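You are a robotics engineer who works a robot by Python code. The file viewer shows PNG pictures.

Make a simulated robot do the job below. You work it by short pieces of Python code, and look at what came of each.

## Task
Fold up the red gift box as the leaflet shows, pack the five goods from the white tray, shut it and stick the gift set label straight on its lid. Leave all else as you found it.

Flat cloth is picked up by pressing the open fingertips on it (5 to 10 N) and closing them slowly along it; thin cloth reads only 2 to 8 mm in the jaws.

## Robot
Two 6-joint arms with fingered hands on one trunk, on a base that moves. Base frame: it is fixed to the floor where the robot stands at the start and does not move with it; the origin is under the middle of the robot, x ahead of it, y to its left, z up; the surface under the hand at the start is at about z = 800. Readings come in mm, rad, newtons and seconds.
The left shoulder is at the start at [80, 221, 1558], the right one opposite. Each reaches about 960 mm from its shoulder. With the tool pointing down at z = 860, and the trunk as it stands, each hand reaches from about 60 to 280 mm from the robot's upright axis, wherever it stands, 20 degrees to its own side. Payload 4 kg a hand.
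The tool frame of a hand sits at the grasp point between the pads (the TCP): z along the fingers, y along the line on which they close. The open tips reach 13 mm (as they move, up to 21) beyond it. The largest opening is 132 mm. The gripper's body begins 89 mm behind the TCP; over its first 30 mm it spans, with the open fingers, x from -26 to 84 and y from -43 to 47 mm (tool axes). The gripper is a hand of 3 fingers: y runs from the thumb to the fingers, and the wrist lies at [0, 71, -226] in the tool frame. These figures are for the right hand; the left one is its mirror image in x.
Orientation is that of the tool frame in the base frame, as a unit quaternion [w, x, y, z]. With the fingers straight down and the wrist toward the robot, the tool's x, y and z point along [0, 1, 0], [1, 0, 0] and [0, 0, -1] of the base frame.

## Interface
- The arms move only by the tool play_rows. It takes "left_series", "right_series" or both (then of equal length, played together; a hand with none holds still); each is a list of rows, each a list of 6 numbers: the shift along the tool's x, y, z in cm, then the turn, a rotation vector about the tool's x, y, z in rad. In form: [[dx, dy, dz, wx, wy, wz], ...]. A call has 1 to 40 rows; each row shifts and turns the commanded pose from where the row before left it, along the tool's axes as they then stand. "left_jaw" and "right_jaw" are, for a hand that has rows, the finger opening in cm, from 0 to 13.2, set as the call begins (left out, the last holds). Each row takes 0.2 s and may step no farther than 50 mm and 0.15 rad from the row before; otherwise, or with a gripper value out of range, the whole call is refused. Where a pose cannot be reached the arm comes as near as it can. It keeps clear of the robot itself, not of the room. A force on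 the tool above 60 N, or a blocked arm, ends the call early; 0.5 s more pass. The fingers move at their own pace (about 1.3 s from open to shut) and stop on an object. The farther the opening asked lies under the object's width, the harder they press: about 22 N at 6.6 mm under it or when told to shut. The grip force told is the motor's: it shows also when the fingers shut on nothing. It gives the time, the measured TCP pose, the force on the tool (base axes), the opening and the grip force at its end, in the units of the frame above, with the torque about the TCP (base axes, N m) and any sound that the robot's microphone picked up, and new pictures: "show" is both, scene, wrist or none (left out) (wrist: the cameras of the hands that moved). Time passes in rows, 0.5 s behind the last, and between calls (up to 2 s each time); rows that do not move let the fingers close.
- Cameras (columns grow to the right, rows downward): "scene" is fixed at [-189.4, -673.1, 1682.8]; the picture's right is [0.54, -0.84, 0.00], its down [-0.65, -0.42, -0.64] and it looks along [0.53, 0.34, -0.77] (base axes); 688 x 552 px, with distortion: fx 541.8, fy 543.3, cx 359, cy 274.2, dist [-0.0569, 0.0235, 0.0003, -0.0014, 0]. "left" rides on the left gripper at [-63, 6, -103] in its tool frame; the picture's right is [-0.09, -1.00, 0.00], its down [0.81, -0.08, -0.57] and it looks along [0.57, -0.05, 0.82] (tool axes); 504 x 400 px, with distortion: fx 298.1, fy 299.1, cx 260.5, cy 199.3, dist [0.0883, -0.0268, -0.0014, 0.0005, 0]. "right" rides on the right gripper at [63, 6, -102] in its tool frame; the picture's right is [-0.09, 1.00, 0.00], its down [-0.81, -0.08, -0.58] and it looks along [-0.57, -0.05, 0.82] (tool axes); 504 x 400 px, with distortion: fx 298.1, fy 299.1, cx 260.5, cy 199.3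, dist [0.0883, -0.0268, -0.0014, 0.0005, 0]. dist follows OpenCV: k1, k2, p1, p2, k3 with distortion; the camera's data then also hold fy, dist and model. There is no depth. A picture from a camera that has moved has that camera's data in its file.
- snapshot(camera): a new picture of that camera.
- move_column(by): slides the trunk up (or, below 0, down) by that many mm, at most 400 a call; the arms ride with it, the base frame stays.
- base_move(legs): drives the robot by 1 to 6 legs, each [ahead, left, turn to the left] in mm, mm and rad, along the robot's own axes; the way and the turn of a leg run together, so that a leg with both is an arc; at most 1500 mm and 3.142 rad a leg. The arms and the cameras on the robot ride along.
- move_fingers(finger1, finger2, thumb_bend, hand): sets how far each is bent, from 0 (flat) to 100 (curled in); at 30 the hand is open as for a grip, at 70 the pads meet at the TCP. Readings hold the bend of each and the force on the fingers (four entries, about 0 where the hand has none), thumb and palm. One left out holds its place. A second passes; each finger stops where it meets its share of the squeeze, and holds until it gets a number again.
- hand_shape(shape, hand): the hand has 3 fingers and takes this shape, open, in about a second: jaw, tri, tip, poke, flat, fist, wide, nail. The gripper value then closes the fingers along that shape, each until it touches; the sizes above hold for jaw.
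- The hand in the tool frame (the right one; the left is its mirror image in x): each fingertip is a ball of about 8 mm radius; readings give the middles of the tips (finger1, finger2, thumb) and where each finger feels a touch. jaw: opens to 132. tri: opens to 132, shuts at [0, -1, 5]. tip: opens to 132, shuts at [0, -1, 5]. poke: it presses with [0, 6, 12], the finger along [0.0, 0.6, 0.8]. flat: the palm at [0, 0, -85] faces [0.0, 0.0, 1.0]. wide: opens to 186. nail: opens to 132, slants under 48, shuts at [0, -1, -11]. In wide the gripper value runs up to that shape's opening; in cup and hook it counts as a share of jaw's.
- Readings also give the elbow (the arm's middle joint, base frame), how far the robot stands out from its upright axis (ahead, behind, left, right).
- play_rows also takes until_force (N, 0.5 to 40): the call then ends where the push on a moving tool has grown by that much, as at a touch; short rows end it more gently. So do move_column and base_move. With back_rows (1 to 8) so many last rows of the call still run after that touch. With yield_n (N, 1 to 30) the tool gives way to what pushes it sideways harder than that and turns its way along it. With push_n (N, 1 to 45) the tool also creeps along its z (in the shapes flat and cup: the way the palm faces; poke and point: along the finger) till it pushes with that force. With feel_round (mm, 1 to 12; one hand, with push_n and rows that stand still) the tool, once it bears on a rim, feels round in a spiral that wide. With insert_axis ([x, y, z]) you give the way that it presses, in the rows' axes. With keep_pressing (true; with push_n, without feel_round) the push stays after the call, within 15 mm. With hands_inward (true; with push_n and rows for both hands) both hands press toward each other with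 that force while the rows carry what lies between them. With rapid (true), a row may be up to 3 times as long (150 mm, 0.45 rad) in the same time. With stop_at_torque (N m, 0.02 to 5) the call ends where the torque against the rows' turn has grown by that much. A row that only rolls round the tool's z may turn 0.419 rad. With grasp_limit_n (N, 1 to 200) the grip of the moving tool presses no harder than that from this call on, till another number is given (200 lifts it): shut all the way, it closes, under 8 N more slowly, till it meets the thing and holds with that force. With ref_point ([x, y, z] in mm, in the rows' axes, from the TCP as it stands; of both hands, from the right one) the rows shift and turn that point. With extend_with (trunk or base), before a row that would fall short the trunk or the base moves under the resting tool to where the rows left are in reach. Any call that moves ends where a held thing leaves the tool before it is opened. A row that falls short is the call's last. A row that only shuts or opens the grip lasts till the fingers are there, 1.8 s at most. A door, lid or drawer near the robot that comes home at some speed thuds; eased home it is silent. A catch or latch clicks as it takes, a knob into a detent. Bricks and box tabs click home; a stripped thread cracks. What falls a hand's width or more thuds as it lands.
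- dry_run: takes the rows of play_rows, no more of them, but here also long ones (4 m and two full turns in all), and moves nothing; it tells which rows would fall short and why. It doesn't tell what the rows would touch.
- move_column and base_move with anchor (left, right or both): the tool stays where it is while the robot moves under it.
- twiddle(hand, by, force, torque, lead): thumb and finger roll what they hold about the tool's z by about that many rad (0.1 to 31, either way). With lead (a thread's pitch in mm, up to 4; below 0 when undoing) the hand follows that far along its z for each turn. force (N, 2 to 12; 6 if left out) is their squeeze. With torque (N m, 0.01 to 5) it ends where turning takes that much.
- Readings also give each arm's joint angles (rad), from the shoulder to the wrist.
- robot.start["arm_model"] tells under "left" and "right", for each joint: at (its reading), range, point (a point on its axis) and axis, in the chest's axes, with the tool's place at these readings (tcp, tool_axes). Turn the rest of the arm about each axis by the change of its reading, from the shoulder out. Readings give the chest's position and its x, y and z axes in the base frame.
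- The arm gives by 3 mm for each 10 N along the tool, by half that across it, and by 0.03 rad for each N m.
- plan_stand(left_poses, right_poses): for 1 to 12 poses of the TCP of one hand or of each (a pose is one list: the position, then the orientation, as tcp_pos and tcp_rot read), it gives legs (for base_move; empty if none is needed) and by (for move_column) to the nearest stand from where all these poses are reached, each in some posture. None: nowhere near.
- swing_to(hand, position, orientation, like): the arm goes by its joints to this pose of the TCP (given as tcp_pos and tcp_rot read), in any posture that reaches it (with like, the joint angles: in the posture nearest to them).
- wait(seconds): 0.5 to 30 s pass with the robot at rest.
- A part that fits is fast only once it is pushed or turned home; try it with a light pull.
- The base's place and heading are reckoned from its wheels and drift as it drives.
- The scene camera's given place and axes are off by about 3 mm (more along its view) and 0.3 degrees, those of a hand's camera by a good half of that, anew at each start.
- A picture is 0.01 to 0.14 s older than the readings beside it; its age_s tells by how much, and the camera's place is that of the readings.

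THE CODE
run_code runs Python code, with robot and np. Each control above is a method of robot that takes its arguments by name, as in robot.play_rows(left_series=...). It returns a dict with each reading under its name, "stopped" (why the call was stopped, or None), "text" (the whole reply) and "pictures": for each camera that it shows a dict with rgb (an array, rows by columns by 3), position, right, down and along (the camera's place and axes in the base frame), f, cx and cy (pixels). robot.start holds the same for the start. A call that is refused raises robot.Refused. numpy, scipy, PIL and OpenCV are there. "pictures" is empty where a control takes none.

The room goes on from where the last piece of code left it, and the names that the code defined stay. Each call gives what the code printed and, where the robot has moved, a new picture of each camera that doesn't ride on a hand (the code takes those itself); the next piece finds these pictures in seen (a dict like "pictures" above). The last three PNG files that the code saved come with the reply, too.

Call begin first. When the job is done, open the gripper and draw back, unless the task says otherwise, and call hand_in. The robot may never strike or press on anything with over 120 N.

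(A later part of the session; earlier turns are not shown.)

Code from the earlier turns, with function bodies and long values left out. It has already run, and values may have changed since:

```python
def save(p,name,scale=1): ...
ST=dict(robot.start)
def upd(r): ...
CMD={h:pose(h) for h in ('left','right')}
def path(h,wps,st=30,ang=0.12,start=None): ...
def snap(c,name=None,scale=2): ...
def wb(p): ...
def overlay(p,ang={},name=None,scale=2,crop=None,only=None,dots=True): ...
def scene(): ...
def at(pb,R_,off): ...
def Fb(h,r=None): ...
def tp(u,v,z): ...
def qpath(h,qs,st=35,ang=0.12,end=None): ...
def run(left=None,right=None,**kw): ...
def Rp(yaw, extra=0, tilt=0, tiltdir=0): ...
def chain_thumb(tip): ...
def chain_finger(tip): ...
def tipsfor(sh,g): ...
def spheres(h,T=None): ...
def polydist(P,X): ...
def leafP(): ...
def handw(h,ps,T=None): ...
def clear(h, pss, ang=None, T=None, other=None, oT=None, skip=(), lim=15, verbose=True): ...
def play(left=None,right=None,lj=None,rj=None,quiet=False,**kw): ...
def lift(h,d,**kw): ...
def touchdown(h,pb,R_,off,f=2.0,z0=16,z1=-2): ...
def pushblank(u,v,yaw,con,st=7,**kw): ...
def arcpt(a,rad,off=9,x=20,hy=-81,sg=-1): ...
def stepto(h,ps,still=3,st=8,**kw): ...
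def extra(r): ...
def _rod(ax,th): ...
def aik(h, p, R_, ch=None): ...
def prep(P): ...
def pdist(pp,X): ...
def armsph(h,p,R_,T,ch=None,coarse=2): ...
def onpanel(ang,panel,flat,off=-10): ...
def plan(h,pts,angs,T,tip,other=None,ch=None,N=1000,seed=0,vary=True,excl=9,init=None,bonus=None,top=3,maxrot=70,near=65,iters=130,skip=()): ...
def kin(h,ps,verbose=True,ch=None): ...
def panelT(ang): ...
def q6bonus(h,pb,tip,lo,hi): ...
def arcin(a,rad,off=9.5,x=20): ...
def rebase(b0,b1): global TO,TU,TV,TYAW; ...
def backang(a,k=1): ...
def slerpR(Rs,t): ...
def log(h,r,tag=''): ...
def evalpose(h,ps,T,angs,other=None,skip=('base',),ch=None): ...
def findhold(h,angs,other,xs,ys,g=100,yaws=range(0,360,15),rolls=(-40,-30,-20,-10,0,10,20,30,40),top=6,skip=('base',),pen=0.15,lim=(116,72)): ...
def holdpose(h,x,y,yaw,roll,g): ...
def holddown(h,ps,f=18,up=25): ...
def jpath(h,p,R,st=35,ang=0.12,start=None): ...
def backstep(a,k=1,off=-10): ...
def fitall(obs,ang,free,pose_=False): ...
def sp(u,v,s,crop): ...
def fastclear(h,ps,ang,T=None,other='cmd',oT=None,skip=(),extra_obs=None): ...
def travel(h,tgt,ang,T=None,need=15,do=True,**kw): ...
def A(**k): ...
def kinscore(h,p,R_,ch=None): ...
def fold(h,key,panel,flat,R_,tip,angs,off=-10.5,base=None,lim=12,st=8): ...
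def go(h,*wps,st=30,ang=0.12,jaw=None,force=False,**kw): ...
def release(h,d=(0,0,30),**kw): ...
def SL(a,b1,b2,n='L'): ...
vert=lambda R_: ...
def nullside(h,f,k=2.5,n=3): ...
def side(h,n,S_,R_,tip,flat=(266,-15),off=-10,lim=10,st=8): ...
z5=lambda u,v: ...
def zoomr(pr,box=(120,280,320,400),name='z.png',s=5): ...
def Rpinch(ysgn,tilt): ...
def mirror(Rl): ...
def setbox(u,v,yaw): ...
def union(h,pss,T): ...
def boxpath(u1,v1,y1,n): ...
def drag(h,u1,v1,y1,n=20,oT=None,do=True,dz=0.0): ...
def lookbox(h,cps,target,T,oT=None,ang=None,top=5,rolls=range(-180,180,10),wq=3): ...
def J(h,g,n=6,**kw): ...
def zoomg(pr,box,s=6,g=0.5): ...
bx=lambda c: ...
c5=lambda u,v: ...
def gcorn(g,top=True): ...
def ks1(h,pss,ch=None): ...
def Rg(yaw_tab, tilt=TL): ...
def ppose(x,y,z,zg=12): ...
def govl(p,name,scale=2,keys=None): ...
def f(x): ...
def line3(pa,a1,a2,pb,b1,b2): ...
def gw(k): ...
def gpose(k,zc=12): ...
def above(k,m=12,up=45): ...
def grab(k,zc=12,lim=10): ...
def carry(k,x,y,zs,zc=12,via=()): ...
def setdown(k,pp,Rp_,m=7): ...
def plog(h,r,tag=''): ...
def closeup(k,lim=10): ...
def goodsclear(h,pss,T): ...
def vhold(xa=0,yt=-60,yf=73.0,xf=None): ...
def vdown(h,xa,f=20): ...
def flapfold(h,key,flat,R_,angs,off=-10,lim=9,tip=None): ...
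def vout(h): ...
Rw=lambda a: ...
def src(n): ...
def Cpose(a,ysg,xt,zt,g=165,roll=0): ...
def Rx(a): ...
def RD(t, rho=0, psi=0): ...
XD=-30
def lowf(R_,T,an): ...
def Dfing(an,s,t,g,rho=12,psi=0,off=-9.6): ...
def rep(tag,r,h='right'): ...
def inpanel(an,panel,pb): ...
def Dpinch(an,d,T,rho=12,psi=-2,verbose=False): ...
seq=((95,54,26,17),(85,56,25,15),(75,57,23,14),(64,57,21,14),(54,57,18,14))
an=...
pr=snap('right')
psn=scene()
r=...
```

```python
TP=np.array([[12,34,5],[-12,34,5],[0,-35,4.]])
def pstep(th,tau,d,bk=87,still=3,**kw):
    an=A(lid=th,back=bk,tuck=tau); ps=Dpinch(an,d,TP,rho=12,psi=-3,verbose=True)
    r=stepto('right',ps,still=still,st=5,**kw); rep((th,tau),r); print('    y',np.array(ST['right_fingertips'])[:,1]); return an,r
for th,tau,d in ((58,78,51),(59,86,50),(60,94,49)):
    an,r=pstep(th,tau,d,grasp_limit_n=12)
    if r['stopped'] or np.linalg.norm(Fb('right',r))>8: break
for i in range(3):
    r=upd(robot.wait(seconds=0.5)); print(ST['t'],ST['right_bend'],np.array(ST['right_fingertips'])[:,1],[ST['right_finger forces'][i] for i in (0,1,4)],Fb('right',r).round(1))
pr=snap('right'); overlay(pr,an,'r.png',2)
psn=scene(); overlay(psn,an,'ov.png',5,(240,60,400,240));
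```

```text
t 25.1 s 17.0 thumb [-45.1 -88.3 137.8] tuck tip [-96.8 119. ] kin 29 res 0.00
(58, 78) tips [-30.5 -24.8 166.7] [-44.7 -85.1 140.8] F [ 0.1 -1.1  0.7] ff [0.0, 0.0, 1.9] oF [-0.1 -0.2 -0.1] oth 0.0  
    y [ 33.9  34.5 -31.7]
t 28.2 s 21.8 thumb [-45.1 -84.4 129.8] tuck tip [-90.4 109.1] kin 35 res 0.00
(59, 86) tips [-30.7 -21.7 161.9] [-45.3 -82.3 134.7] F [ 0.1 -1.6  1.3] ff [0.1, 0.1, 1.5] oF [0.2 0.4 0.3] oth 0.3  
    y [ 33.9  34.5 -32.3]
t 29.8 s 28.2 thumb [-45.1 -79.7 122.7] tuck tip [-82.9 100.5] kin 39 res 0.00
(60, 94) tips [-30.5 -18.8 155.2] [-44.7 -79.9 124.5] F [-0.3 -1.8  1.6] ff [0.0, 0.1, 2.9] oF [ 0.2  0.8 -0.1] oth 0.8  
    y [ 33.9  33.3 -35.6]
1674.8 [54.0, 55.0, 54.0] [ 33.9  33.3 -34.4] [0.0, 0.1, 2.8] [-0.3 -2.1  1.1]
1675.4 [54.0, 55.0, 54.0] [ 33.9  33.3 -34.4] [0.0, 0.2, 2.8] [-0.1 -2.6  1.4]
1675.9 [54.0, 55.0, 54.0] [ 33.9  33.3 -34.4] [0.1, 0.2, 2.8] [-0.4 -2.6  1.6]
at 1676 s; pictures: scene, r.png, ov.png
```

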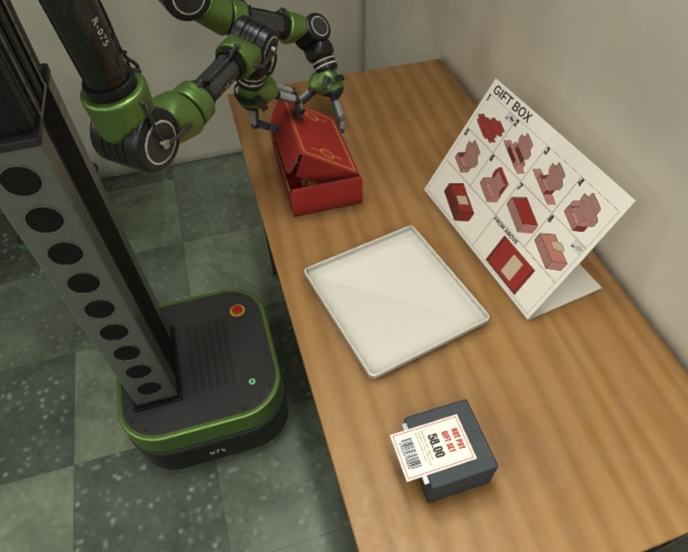

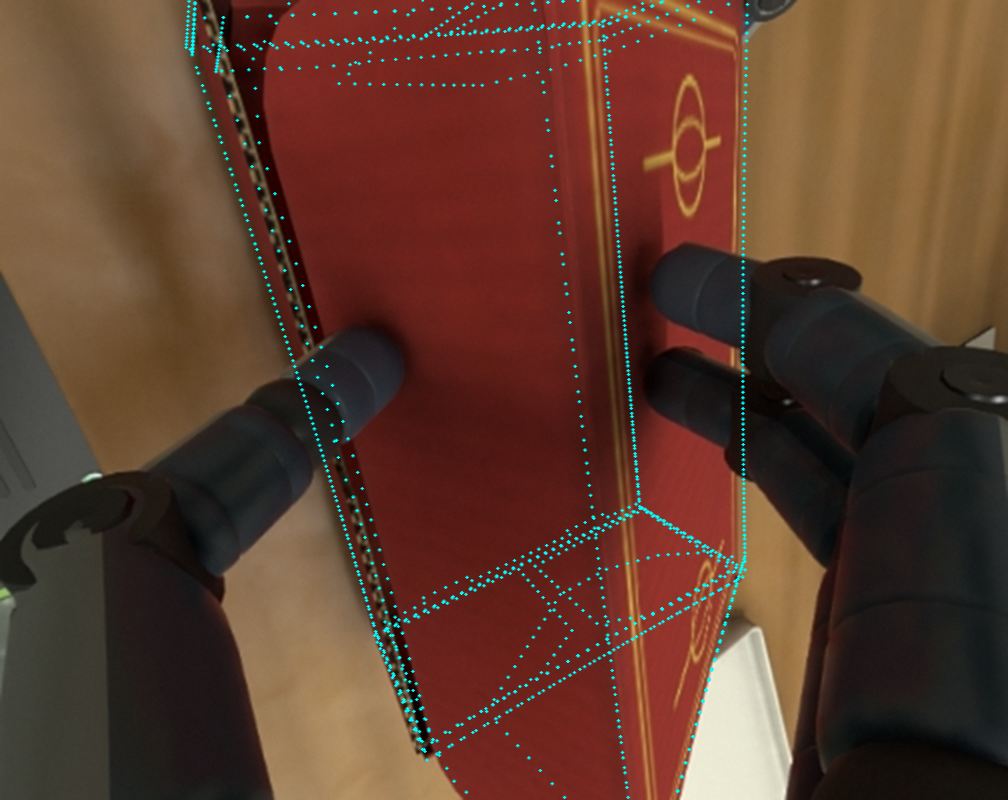

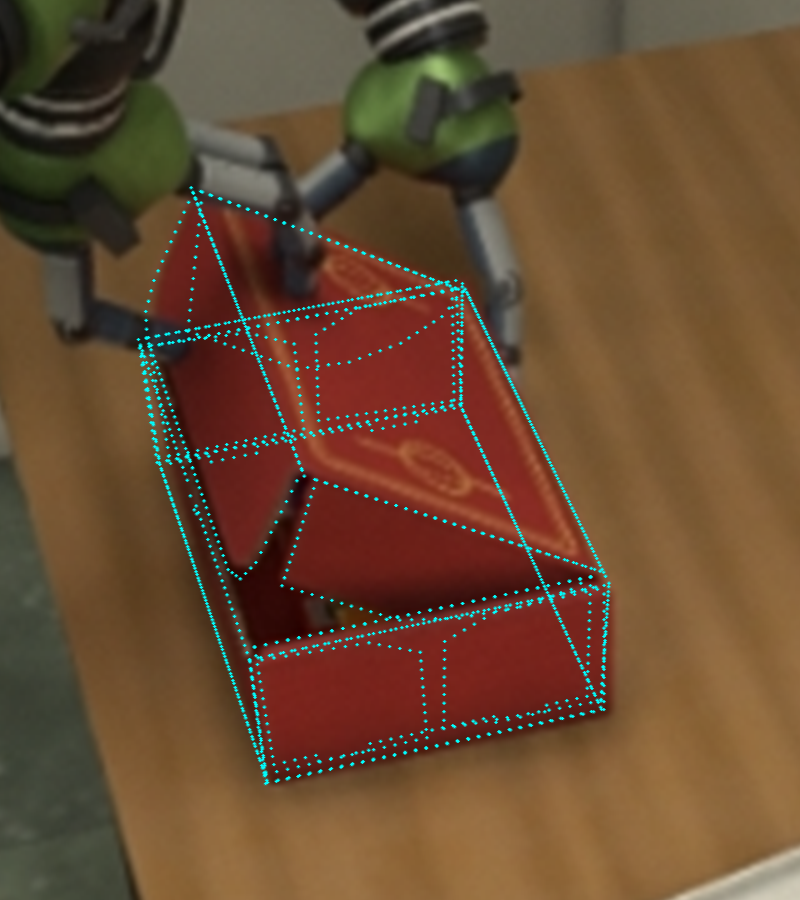

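```python
for th,tau,d in ((61,100,48),(62.5,105,47.5),(64,106,47)):
    an,r=pstep(th,tau,d)
    if r['stopped'] or np.linalg.norm(Fb('right',r))>9: break
pr=snap('right'); overlay(pr,an,'r.png',2); save(pr,'r0.png',2)
psn=scene(); overlay(psn,an,'ov.png',5,(240,60,400,240));
```

```text
t 29.8 s 34.2 thumb [-45.1 -75.9 117.7] tuck tip [-76.8  94.3] kin 40 res 0.00
(61, 100) tips [-30.3 -15.3 151.5] [-45.  -76.5 122.5] F [-0.  -2.8  1.9] ff [0.0, 0.1, 3.4] oF [0.1 1.  0.4] oth 1.1  
    y [ 33.9  33.8 -34.4]
t 30.4 s 39.3 thumb [-45.1 -73.2 111.9] tuck tip [-71.5  88.1] kin 42 res 0.00
(62.5, 105) tips [-31.9 -13.1 144.7] [-46.3 -73.6 115.3] F [ 0.2 -3.   2.1] ff [0.0, 0.0, 3.3] oF [-0.   0.9 -0.1] oth 0.9  
    y [ 33.9  33.4 -34.4]
t 31.0 s 40.9 thumb [-45.1 -73.2 107.9] tuck tip [-70.6  83.7] kin 44 res 0.00
(64, 106) tips [-28.5 -12.6 141.4] [-42.8 -72.9 111.4] F [-0.3 -3.2  1.8] ff [0.1, 0.1, 3.4] oF [-0.  1.  0.] oth 0.9  
    y [ 33.9  33.4 -34.4]
at 1679 s; pictures: scene, r.png, r0.png, ov.png
```

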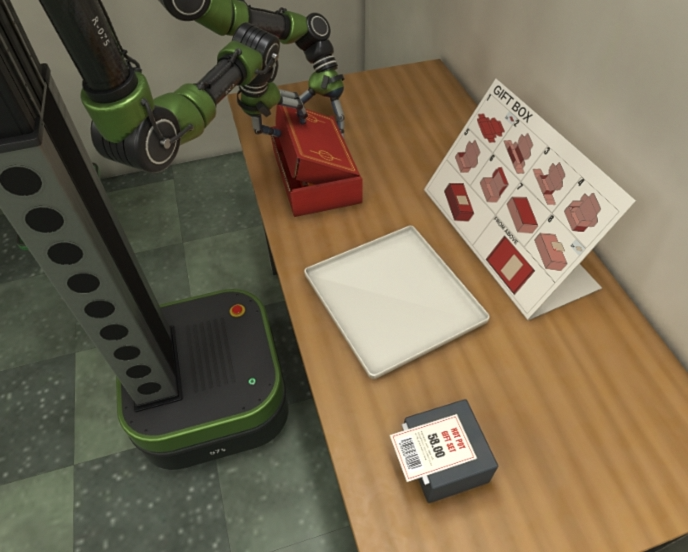

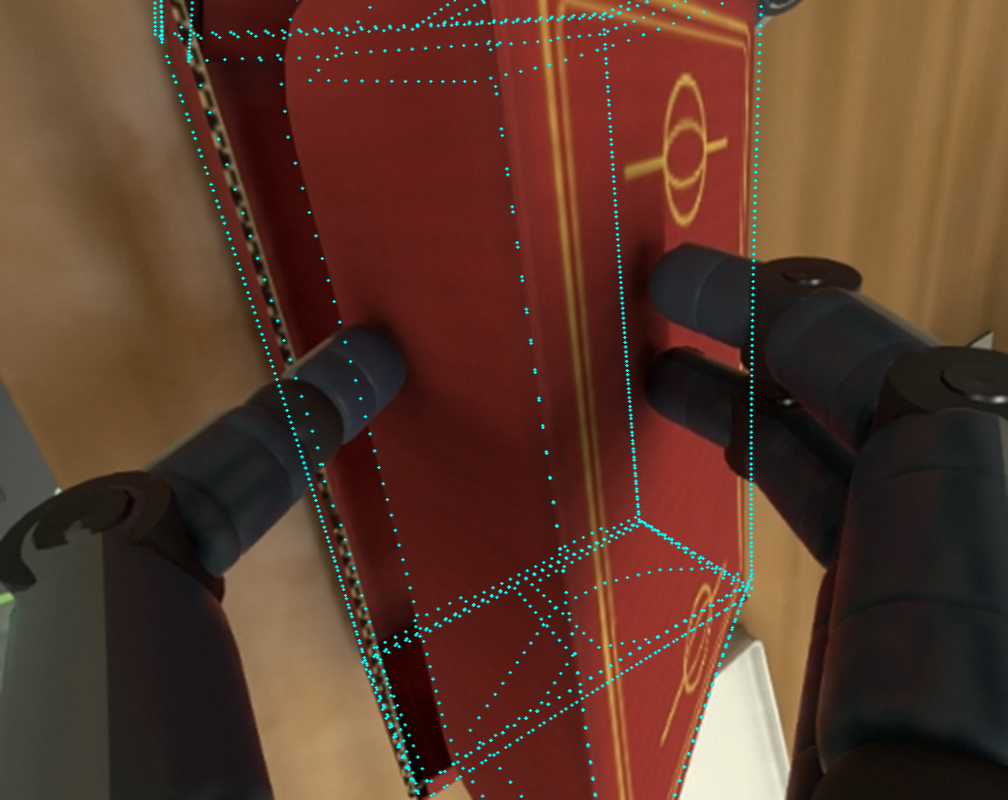

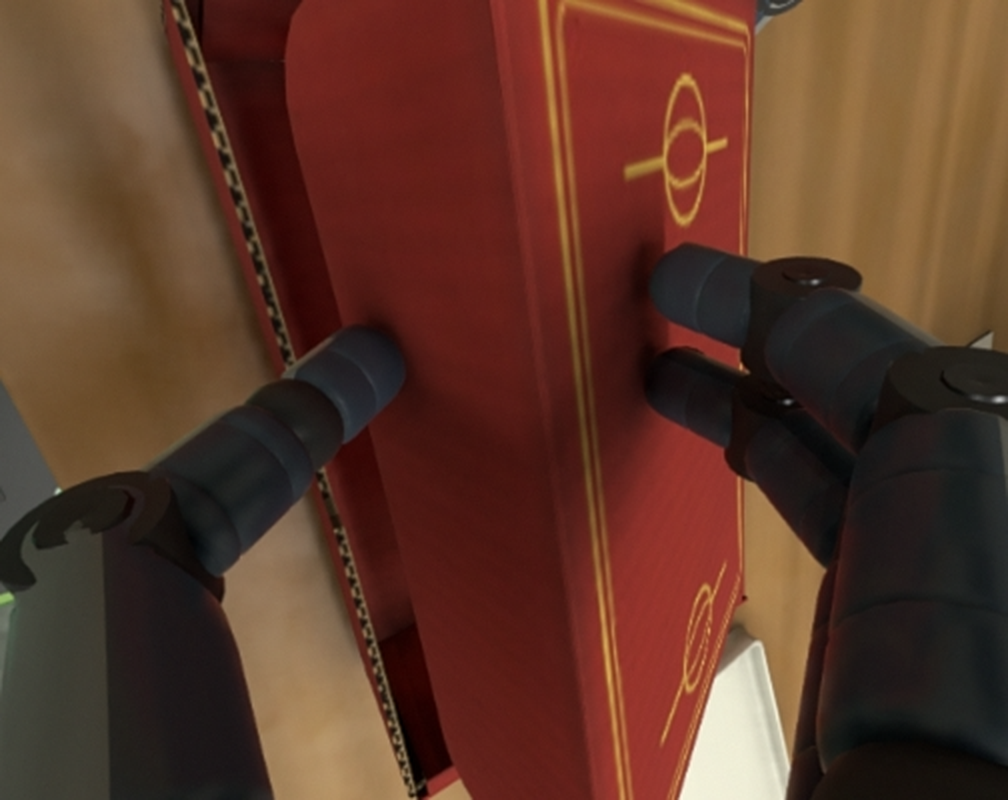

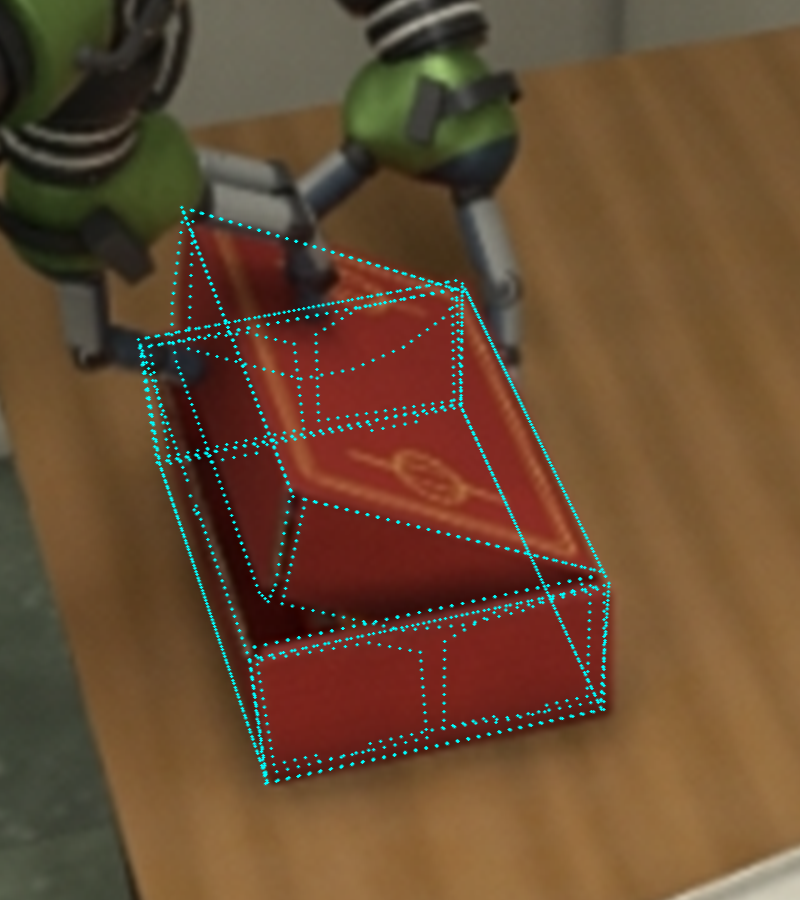

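```python
sq=((67,105.5,47),(70,104.5,45),(73,103,42),(75,102,39))
for th,tau,d in sq:
    an=A(lid=th,back=87,tuck=tau); ps=Dpinch(an,d,TP,rho=12,psi=-3); print(clear('right',ps,an,TP,verbose=False,lim=12,skip=('lid','tuck','wL','wR')))
for th,tau,d in sq:
    an,r=pstep(th,tau,d)
    if r['stopped'] or np.linalg.norm(Fb('right',r))>9: break
pr=snap('right'); overlay(pr,an,'r.png',2); save(pr,'r0.png',2)
psn=scene(); overlay(psn,an,'ov.png',5,(240,60,400,240));
```

```text
[]
[(11.9, 'front', 'th2', 0)]
[(6.5, 'front', 'th2', 0)]
[(3.9, 'front', 'th2', 0)]
t 34.1 s 40.4 thumb [-45.1 -75.1  99.7] tuck tip [-71.4  75.6] kin 51 res 0.00
(67, 105.5) tips [-30.  -15.8 138. ] [-44.8 -74.6 104.3] F [ 0.2 -2.2  1.5] ff [0.0, 0.1, 2.7] oF [-0.1  1.2  0. ] oth 1.0  
    y [ 33.9  33.8 -34.4]
t 34.3 s 41.8 thumb [-45.1 -76.7  93.5] tuck tip [-72.4  67.6] kin 53 res 0.00
(70, 104.5) tips [-30.8 -19.7 130.8] [-46.2 -78.   96.7] F [-0.  -2.5  1.5] ff [0.0, 1.1, 2.4] oF [ 0.1  0.9 -0.2] oth 1.0  
    y [ 33.9  33.8 -34.4]
t 33.3 s 43.7 thumb [-45.1 -78.2  88.4] tuck tip [-73.7  59.7] kin 53 res 0.00
(73, 103) tips [-28.4 -19.6 126.3] [-43.7 -77.9  93.1] F [-0.2 -2.6  2.3] ff [0.1, 2.7, 2.3] oF [-0.1  1.1 -0.2] oth 1.1  
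    y [ 33.9  33.8 -33.9]
t 31.6 s 45.7 thumb [-45.1 -79.   85.9] tuck tip [-74.2  54.3] kin 52 res 0.00
(75, 102) tips [-31.  -19.6 121.5] [-46.4 -78.1  89. ] F [ 0.3 -3.5  2.9] ff [0.2, 3.8, 2.6] oF [ 0.   1.3 -0.4] oth 1.0  
    y [ 33.9  32.9 -34.7]
at 1684 s; pictures: scene, r.png, r0.png, ov.png
```

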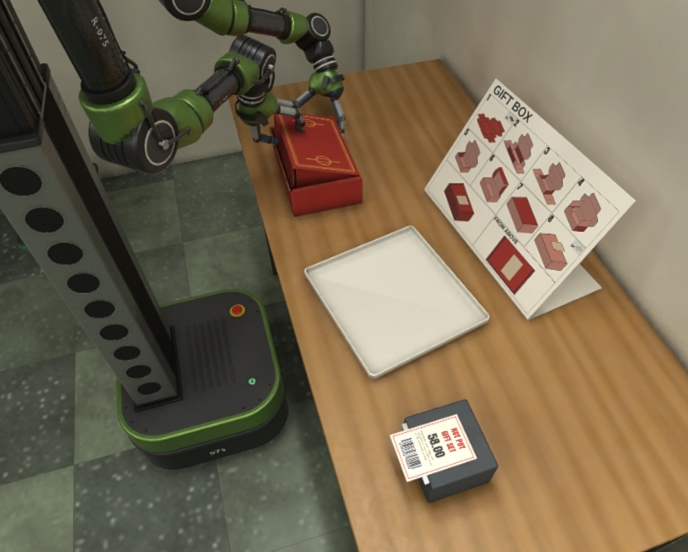

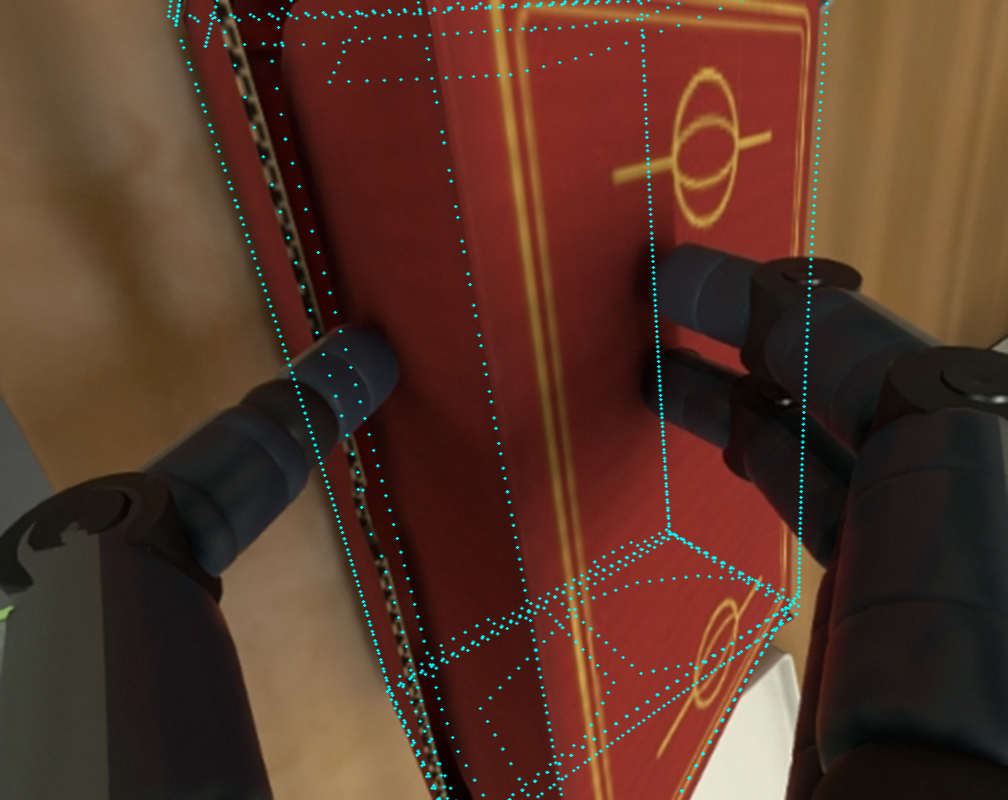

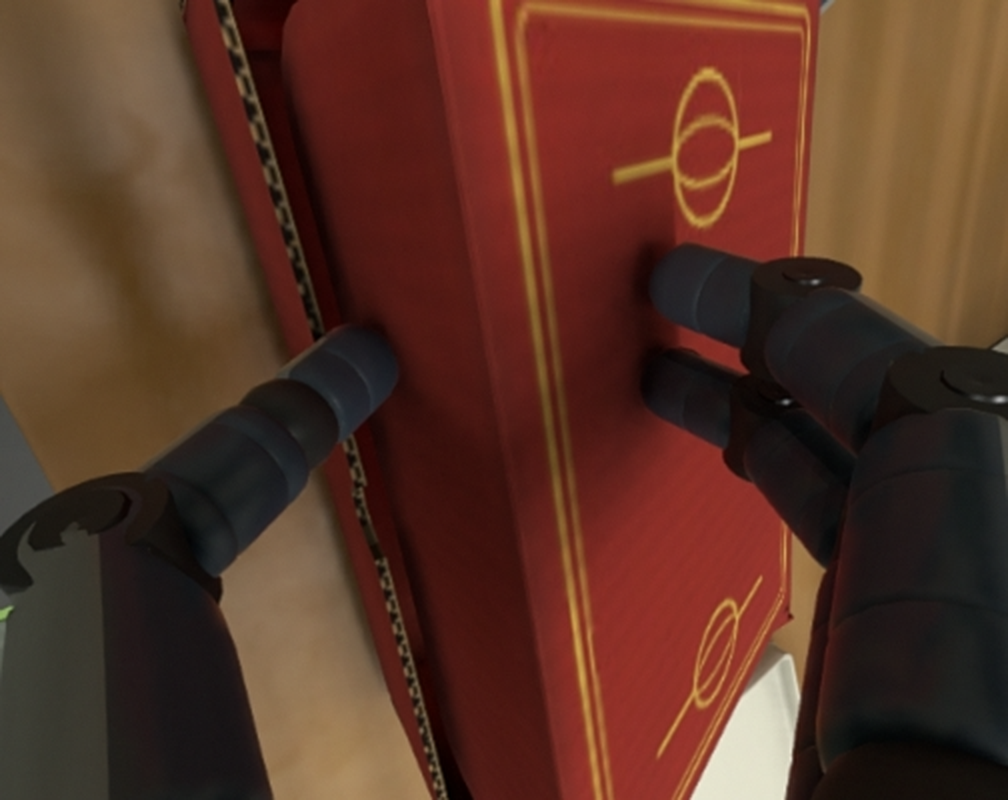

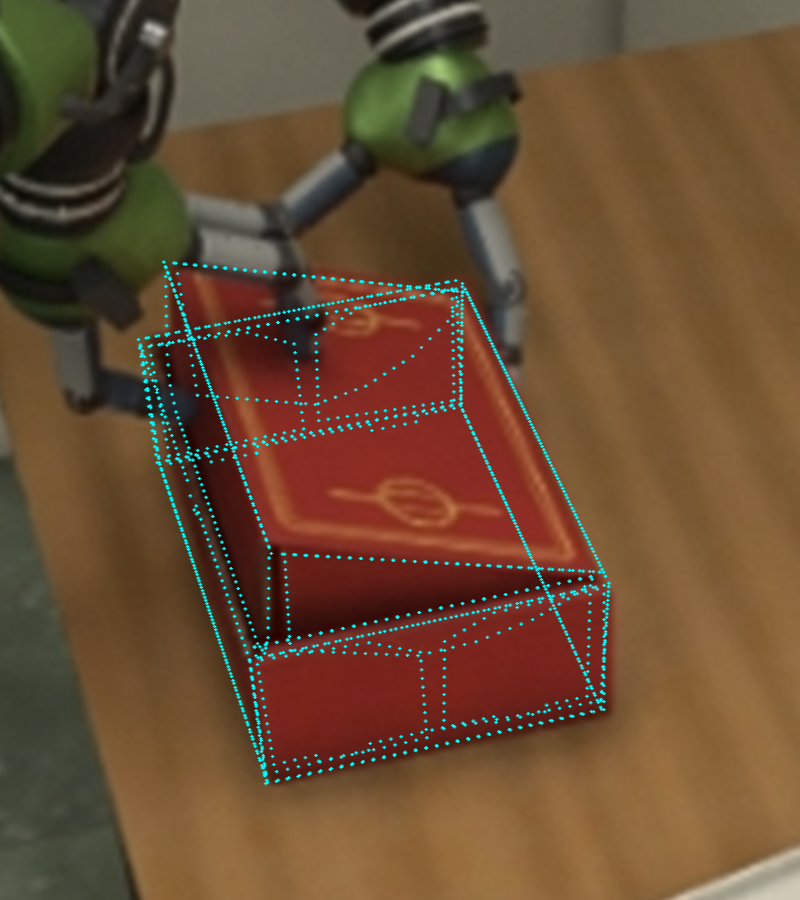

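```python
def Df2(an,s,t,rho=12,psi=-3,T=TP):
    R_=RD(t,rho,psi); return at(onpanel(an,'lid',(XD,314-s),-9.6),R_,lowf(R_,T,an))
sq=((75.5,40,27),(76,33,22),(78,27,18),(82,24,16),(86,23,15))
for th,s,t in sq:
    an=A(lid=th,back=87,tuck=97); ps=Df2(an,s,t); print(kin('right',[ps],False),wb(ps[0]+ps[1]@TP[2]).round(),clear('right',ps,an,TP,verbose=False,lim=12,skip=('lid','wL','wR')))
for th,s,t in sq:
    an=A(lid=th,back=87,tuck=97); r=stepto('right',Df2(an,s,t),still=2,st=5); rep(th,r); print('    y',np.array(ST['right_fingertips'])[:,1])
    if r['stopped'] or np.linalg.norm(Fb('right',r))>10: break
pr=snap('right'); overlay(pr,an,'r.png',2); save(pr,'r0.png',2)
psn=scene(); overlay(psn,an,'ov.png',5,(240,60,400,240));
```

```text
44.18613124490427 [-45. -87.  92.] [(7.1, 'tuck', 'th2', 0), (10.2, 'front', 'th2', 0)]
36.181367299525526 [-45. -96.  98.] []
31.123596522458683 [ -45. -105.  100.] []
30.662775433557243 [ -45. -111.   94.] []
31.797393374579098 [ -45. -115.   87.] []
t=1685.4 stop=stopped in row 4 (right hand): the held thing left the tool; the commanded pose is now the measured one
 r p=[607.1  71.1 916.6] dcmd=[ 0.9 -0.3  3.6] dang=0.005 F=[1.1, 0.0, 1.7] gap=53.1 ff=[0.0, 2.3, 0.1, 0.0, 0.1, 0.1]
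  left_mean force: [0.6, -0.78, 0.4]
  left_touch: [None, None, [2.1, -68.3, 8.3]]
  right_mean force: [1.0, -0.33, 1.04]
  right_touch: [None, [-14.5, 30.9, 11.0], None]
  right joints allow a turn about the tool's z of: [1.745, -4.014]
  stopped in row 4 (right hand): the held thing left the tool; the commanded pose is now the measured one
75.5 tips [-30.2 -25.2 123.3] [-45.3 -85.1  97.2] F [-0.4  1.   1. ] ff [0.0, 2.3, 0.1] oF [0.2 1.  0.4] oth 0.8  stopped in row 4 (right hand): the held thing left the tool; the comma
    y [ 33.9  32.9 -33.1]
at 1685 s; pictures: scene, r.png, r0.png, ov.png
```

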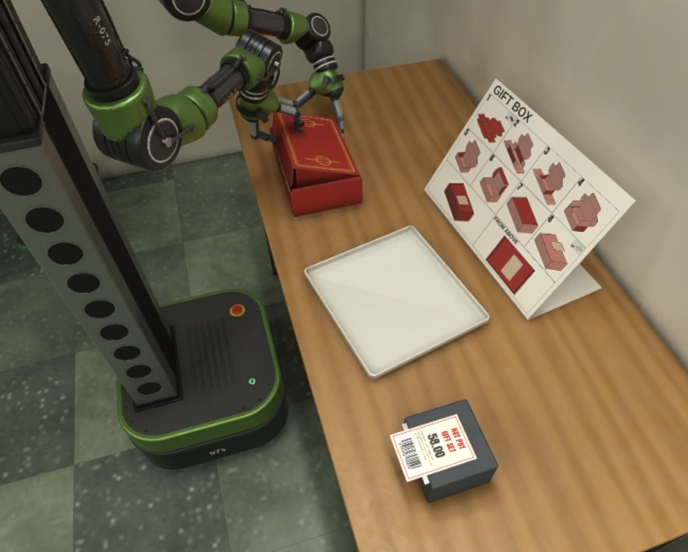

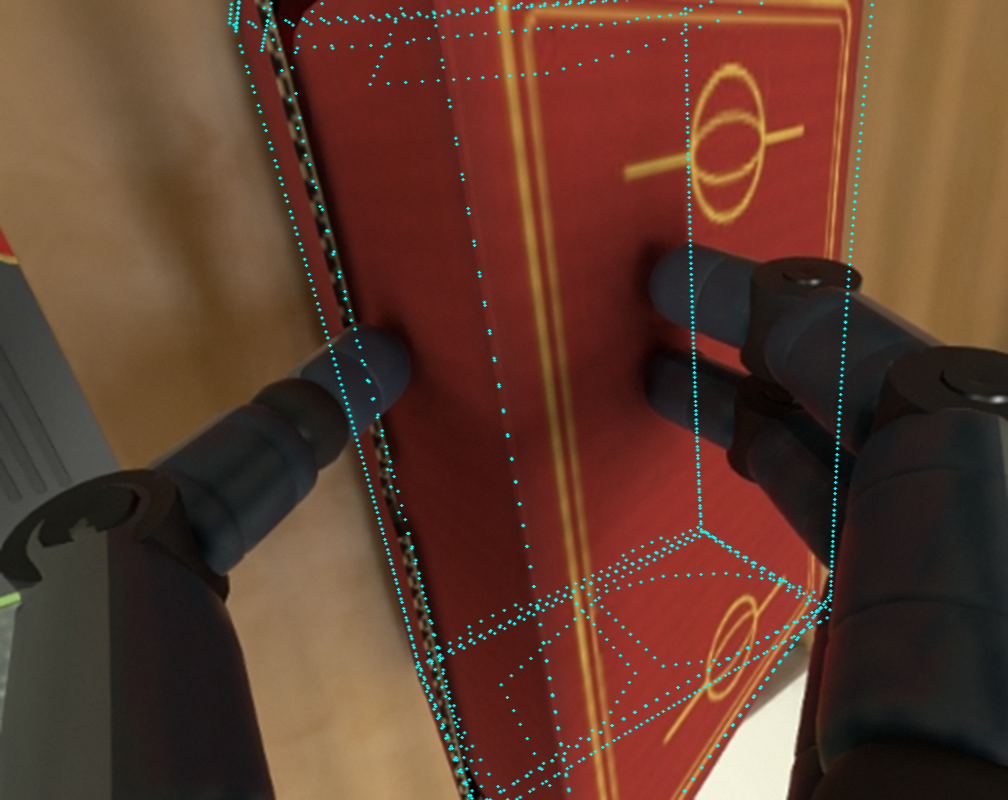

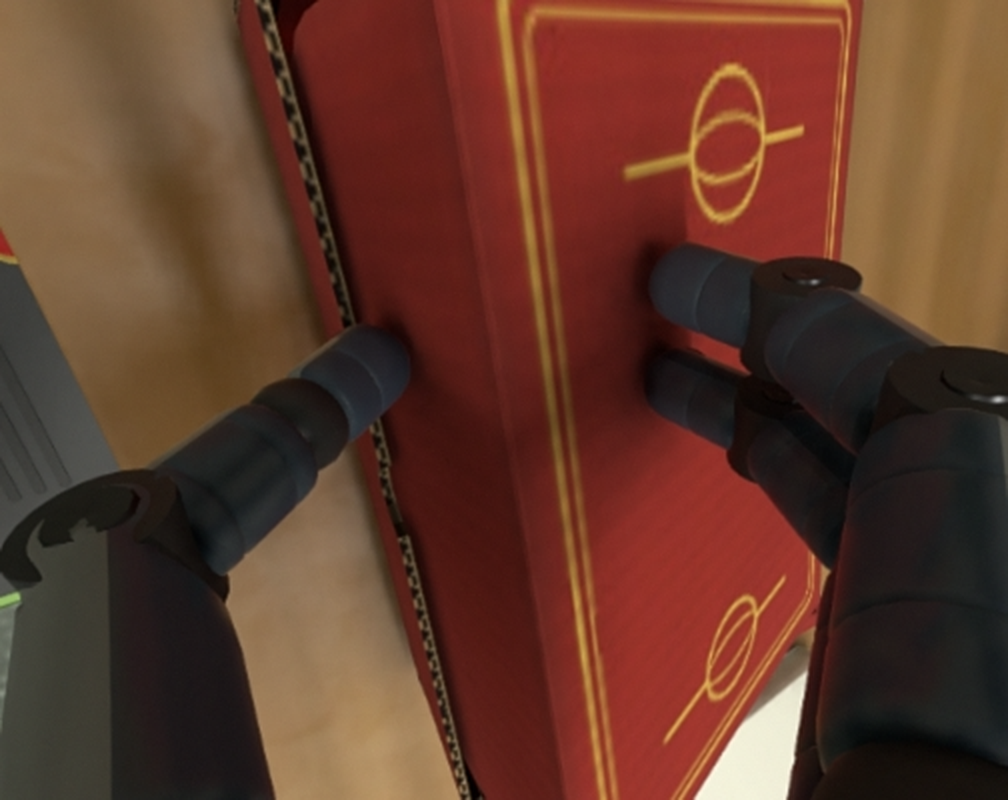

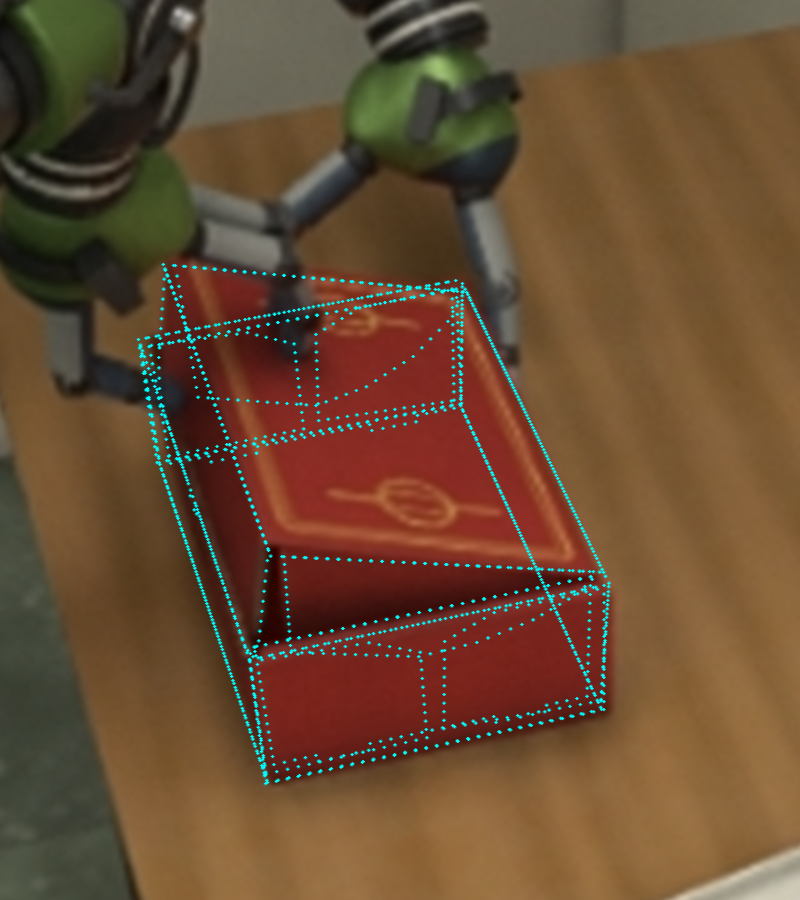

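```python
for th,s,t in sq[1:]:
    an=A(lid=th,back=87,tuck=95); r=stepto('right',Df2(an,s,t),still=2,st=5); rep(th,r); print('    y',np.array(ST['right_fingertips'])[:,1])
    if (r['stopped'] and 'held thing' not in r['stopped']) or np.linalg.norm(Fb('right',r))>10: break
pr=snap('right'); overlay(pr,an,'r.png',2); save(pr,'r0.png',2)
psn=scene(); overlay(psn,an,'ov.png',5,(240,60,400,240));
```

```text
76 tips [-29.2 -34.3 119.7] [-43.9 -95.6 100.1] F [-0.3  1.5  1.9] ff [0.0, 2.3, 0.0] oF [-0.1  0.  -0.1] oth 0.0  
    y [ 33.9  31.7 -33.1]
78 tips [-29.1 -40.5 115.9] [ -43.9 -103.   100.6] F [0.  0.9 1.6] ff [0.0, 2.0, 0.0] oF [-0.  -0.   0.1] oth 0.0  
    y [ 33.9  31.7 -33.1]
82 tips [-31.  -47.9 107.3] [ -45.6 -111.    94.5] F [-0.2  0.5  1.3] ff [0.0, 0.2, 0.0] oF [ 0.1 -0.2 -0. ] oth 0.0  
    y [ 33.9  31.7 -33.1]
86 tips [-29.4 -50.9  97.5] [ -44.3 -113.7   86.4] F [-0.3  0.6  1.2] ff [0.0, 0.2, 0.0] oF [ 0.2 -0.1  0.1] oth 0.1  
    y [ 33.9  31.1 -33.1]
at 1691 s; pictures: scene, r.png, r0.png, ov.png
```

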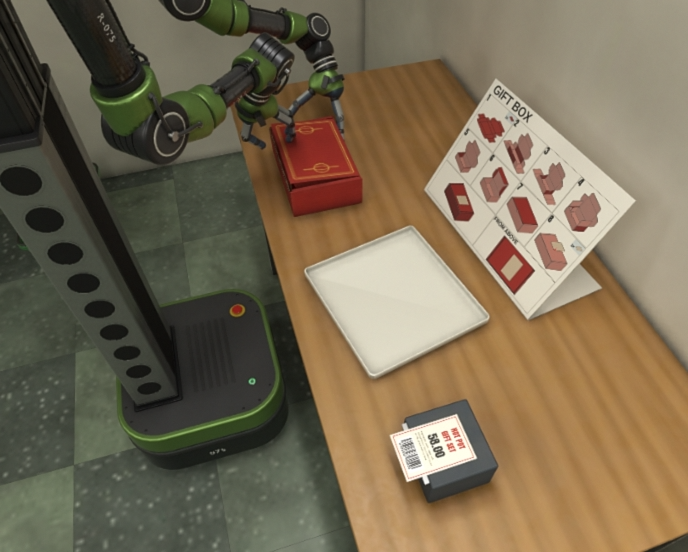

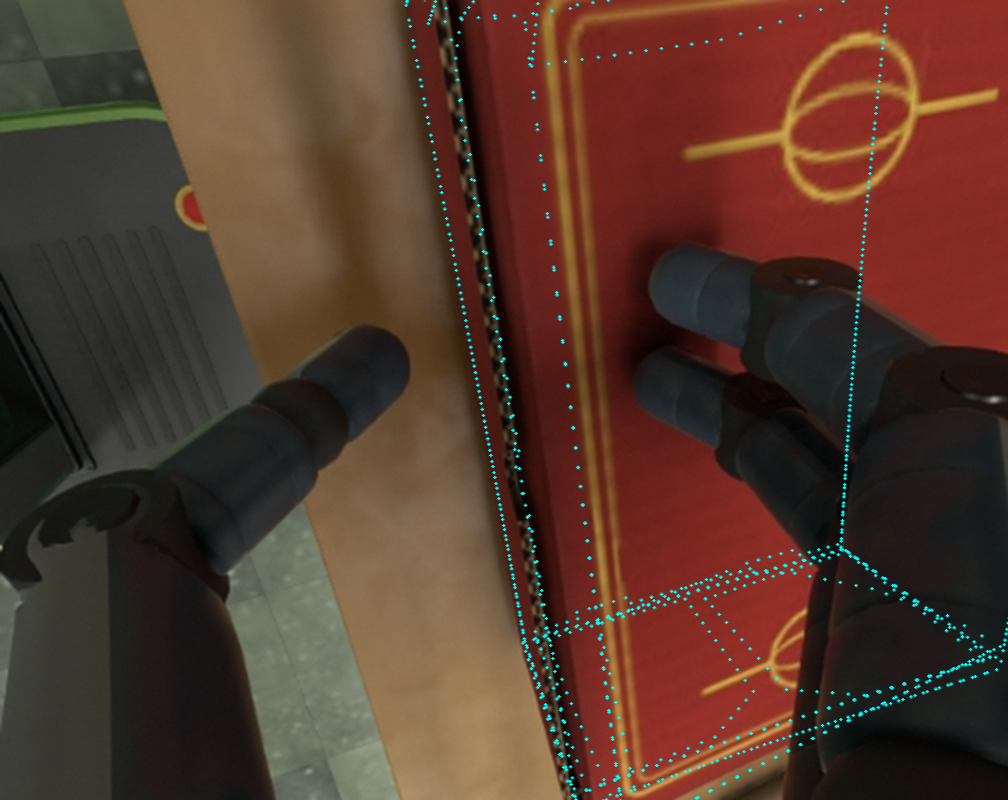

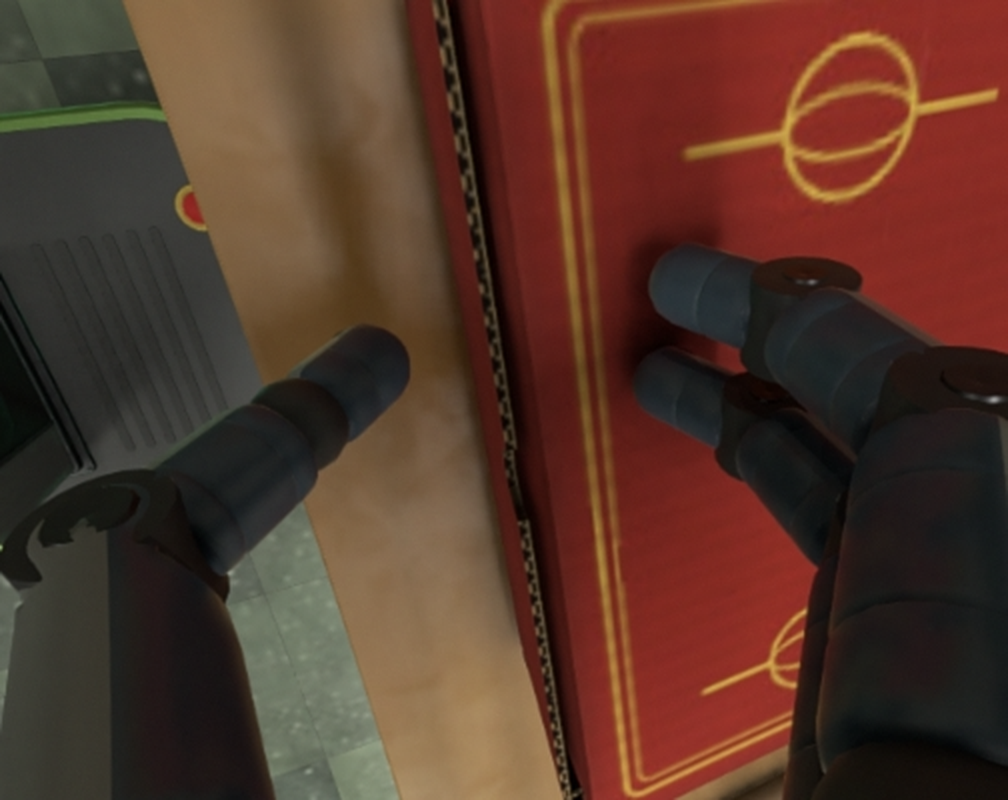

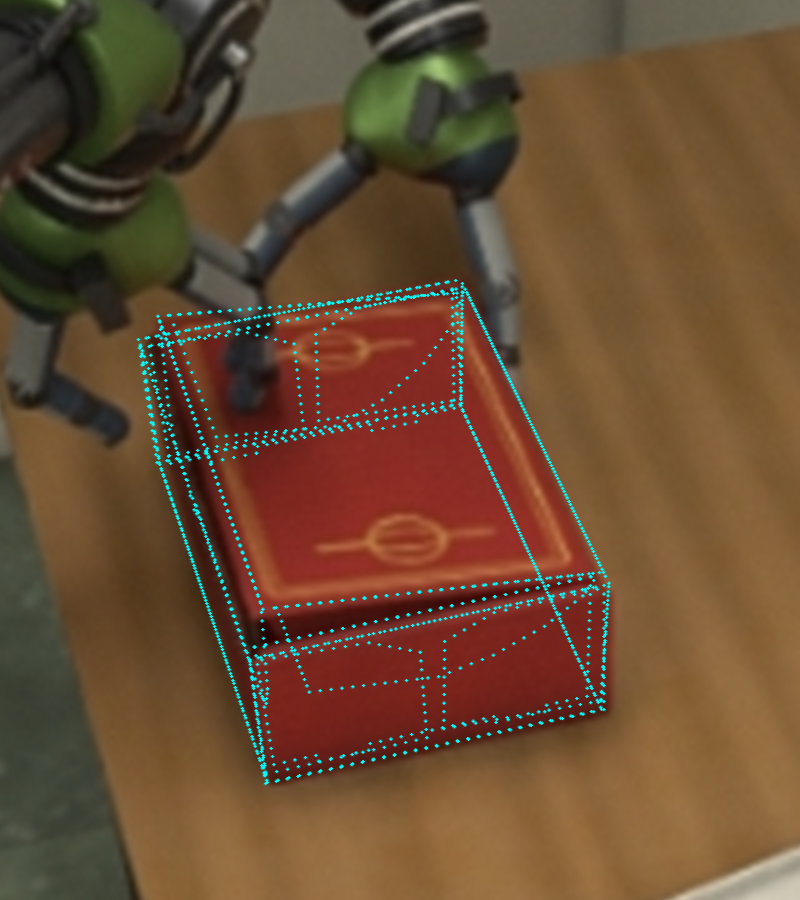

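```python
for i in range(11):
    r=stepto('right',(CMD['right'][0]+np.array([0,0,-2.2]),CMD['right'][1]),still=3,st=5); rep(i,r)
    if (r['stopped'] and 'held thing' not in r['stopped']) or Fb('right',r)[2]>5.5: break
an=A(lid=93,back=87,tuck=88)
pr=snap('right'); overlay(pr,an,'r.png',2); save(pr,'r0.png',2)
psn=scene(); overlay(psn,an,'ov.png',5,(240,60,400,240));
```

```text
0 tips [-31.2 -48.6  96. ] [ -45.2 -113.1   85. ] F [0.5 0.1 1.1] ff [0.0, 1.1, 0.0] oF [ 0.1  0.1 -0.1] oth 0.0  
1 tips [-30.6 -48.   93.9] [ -45.4 -113.3   82.6] F [ 0.4 -0.3  1.4] ff [0.0, 1.1, 0.1] oF [-0.1 -0.2 -0. ] oth 0.1  
2 tips [-30.  -48.8  92. ] [ -44.6 -112.9   79.9] F [0.1 0.1 1.2] ff [0.0, 0.6, 0.0] oF [-0.2  0.2 -0.1] oth 0.0  
3 tips [-29.4 -48.3  91.3] [ -44.4 -113.9   77.9] F [0.2 0.3 0.6] ff [0.0, 0.0, 0.0] oF [-0.3  0.  -0.1] oth 0.1  
4 tips [-30.2 -45.2  89. ] [ -45.1 -111.    75.9] F [ 0.2 -0.1  1. ] ff [0.0, 1.2, 0.0] oF [ 0.1 -0.  -0.2] oth 0.1  
5 tips [-29.  -47.3  84.9] [ -43.9 -113.5   73.5] F [0.1 0.2 1.1] ff [0.0, 0.2, 0.0] oF [0.3 0.4 0.2] oth 0.0  
6 tips [-30.4 -48.3  85.7] [ -45.  -113.8   72.4] F [0.  0.4 1.3] ff [0.1, 1.1, 0.0] oF [0.2 0.1 0. ] oth 0.0  
7 tips [-29.  -46.9  82.7] [ -44.6 -112.8   70. ] F [-0.2 -0.1  0.4] ff [0.0, 0.1, 0.0] oF [ 0.3  0.2 -0.2] oth 0.0  
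8 tips [-30.1 -47.4  82.5] [ -44.7 -112.3   69.4] F [ 0.5 -0.1  4.9] ff [0.1, 6.6, 0.0] oF [ 0.   0.1 -0.4] oth 0.0  
9 tips [-29.4 -46.7  81.9] [ -45.1 -112.3   69.6] F [ 1.8 -1.  10.5] ff [0.1, 10.0, 0.0] oF [0.  0.2 0.1] oth 0.0
at 1704 s; pictures: scene, r.png, r0.png, ov.png
```

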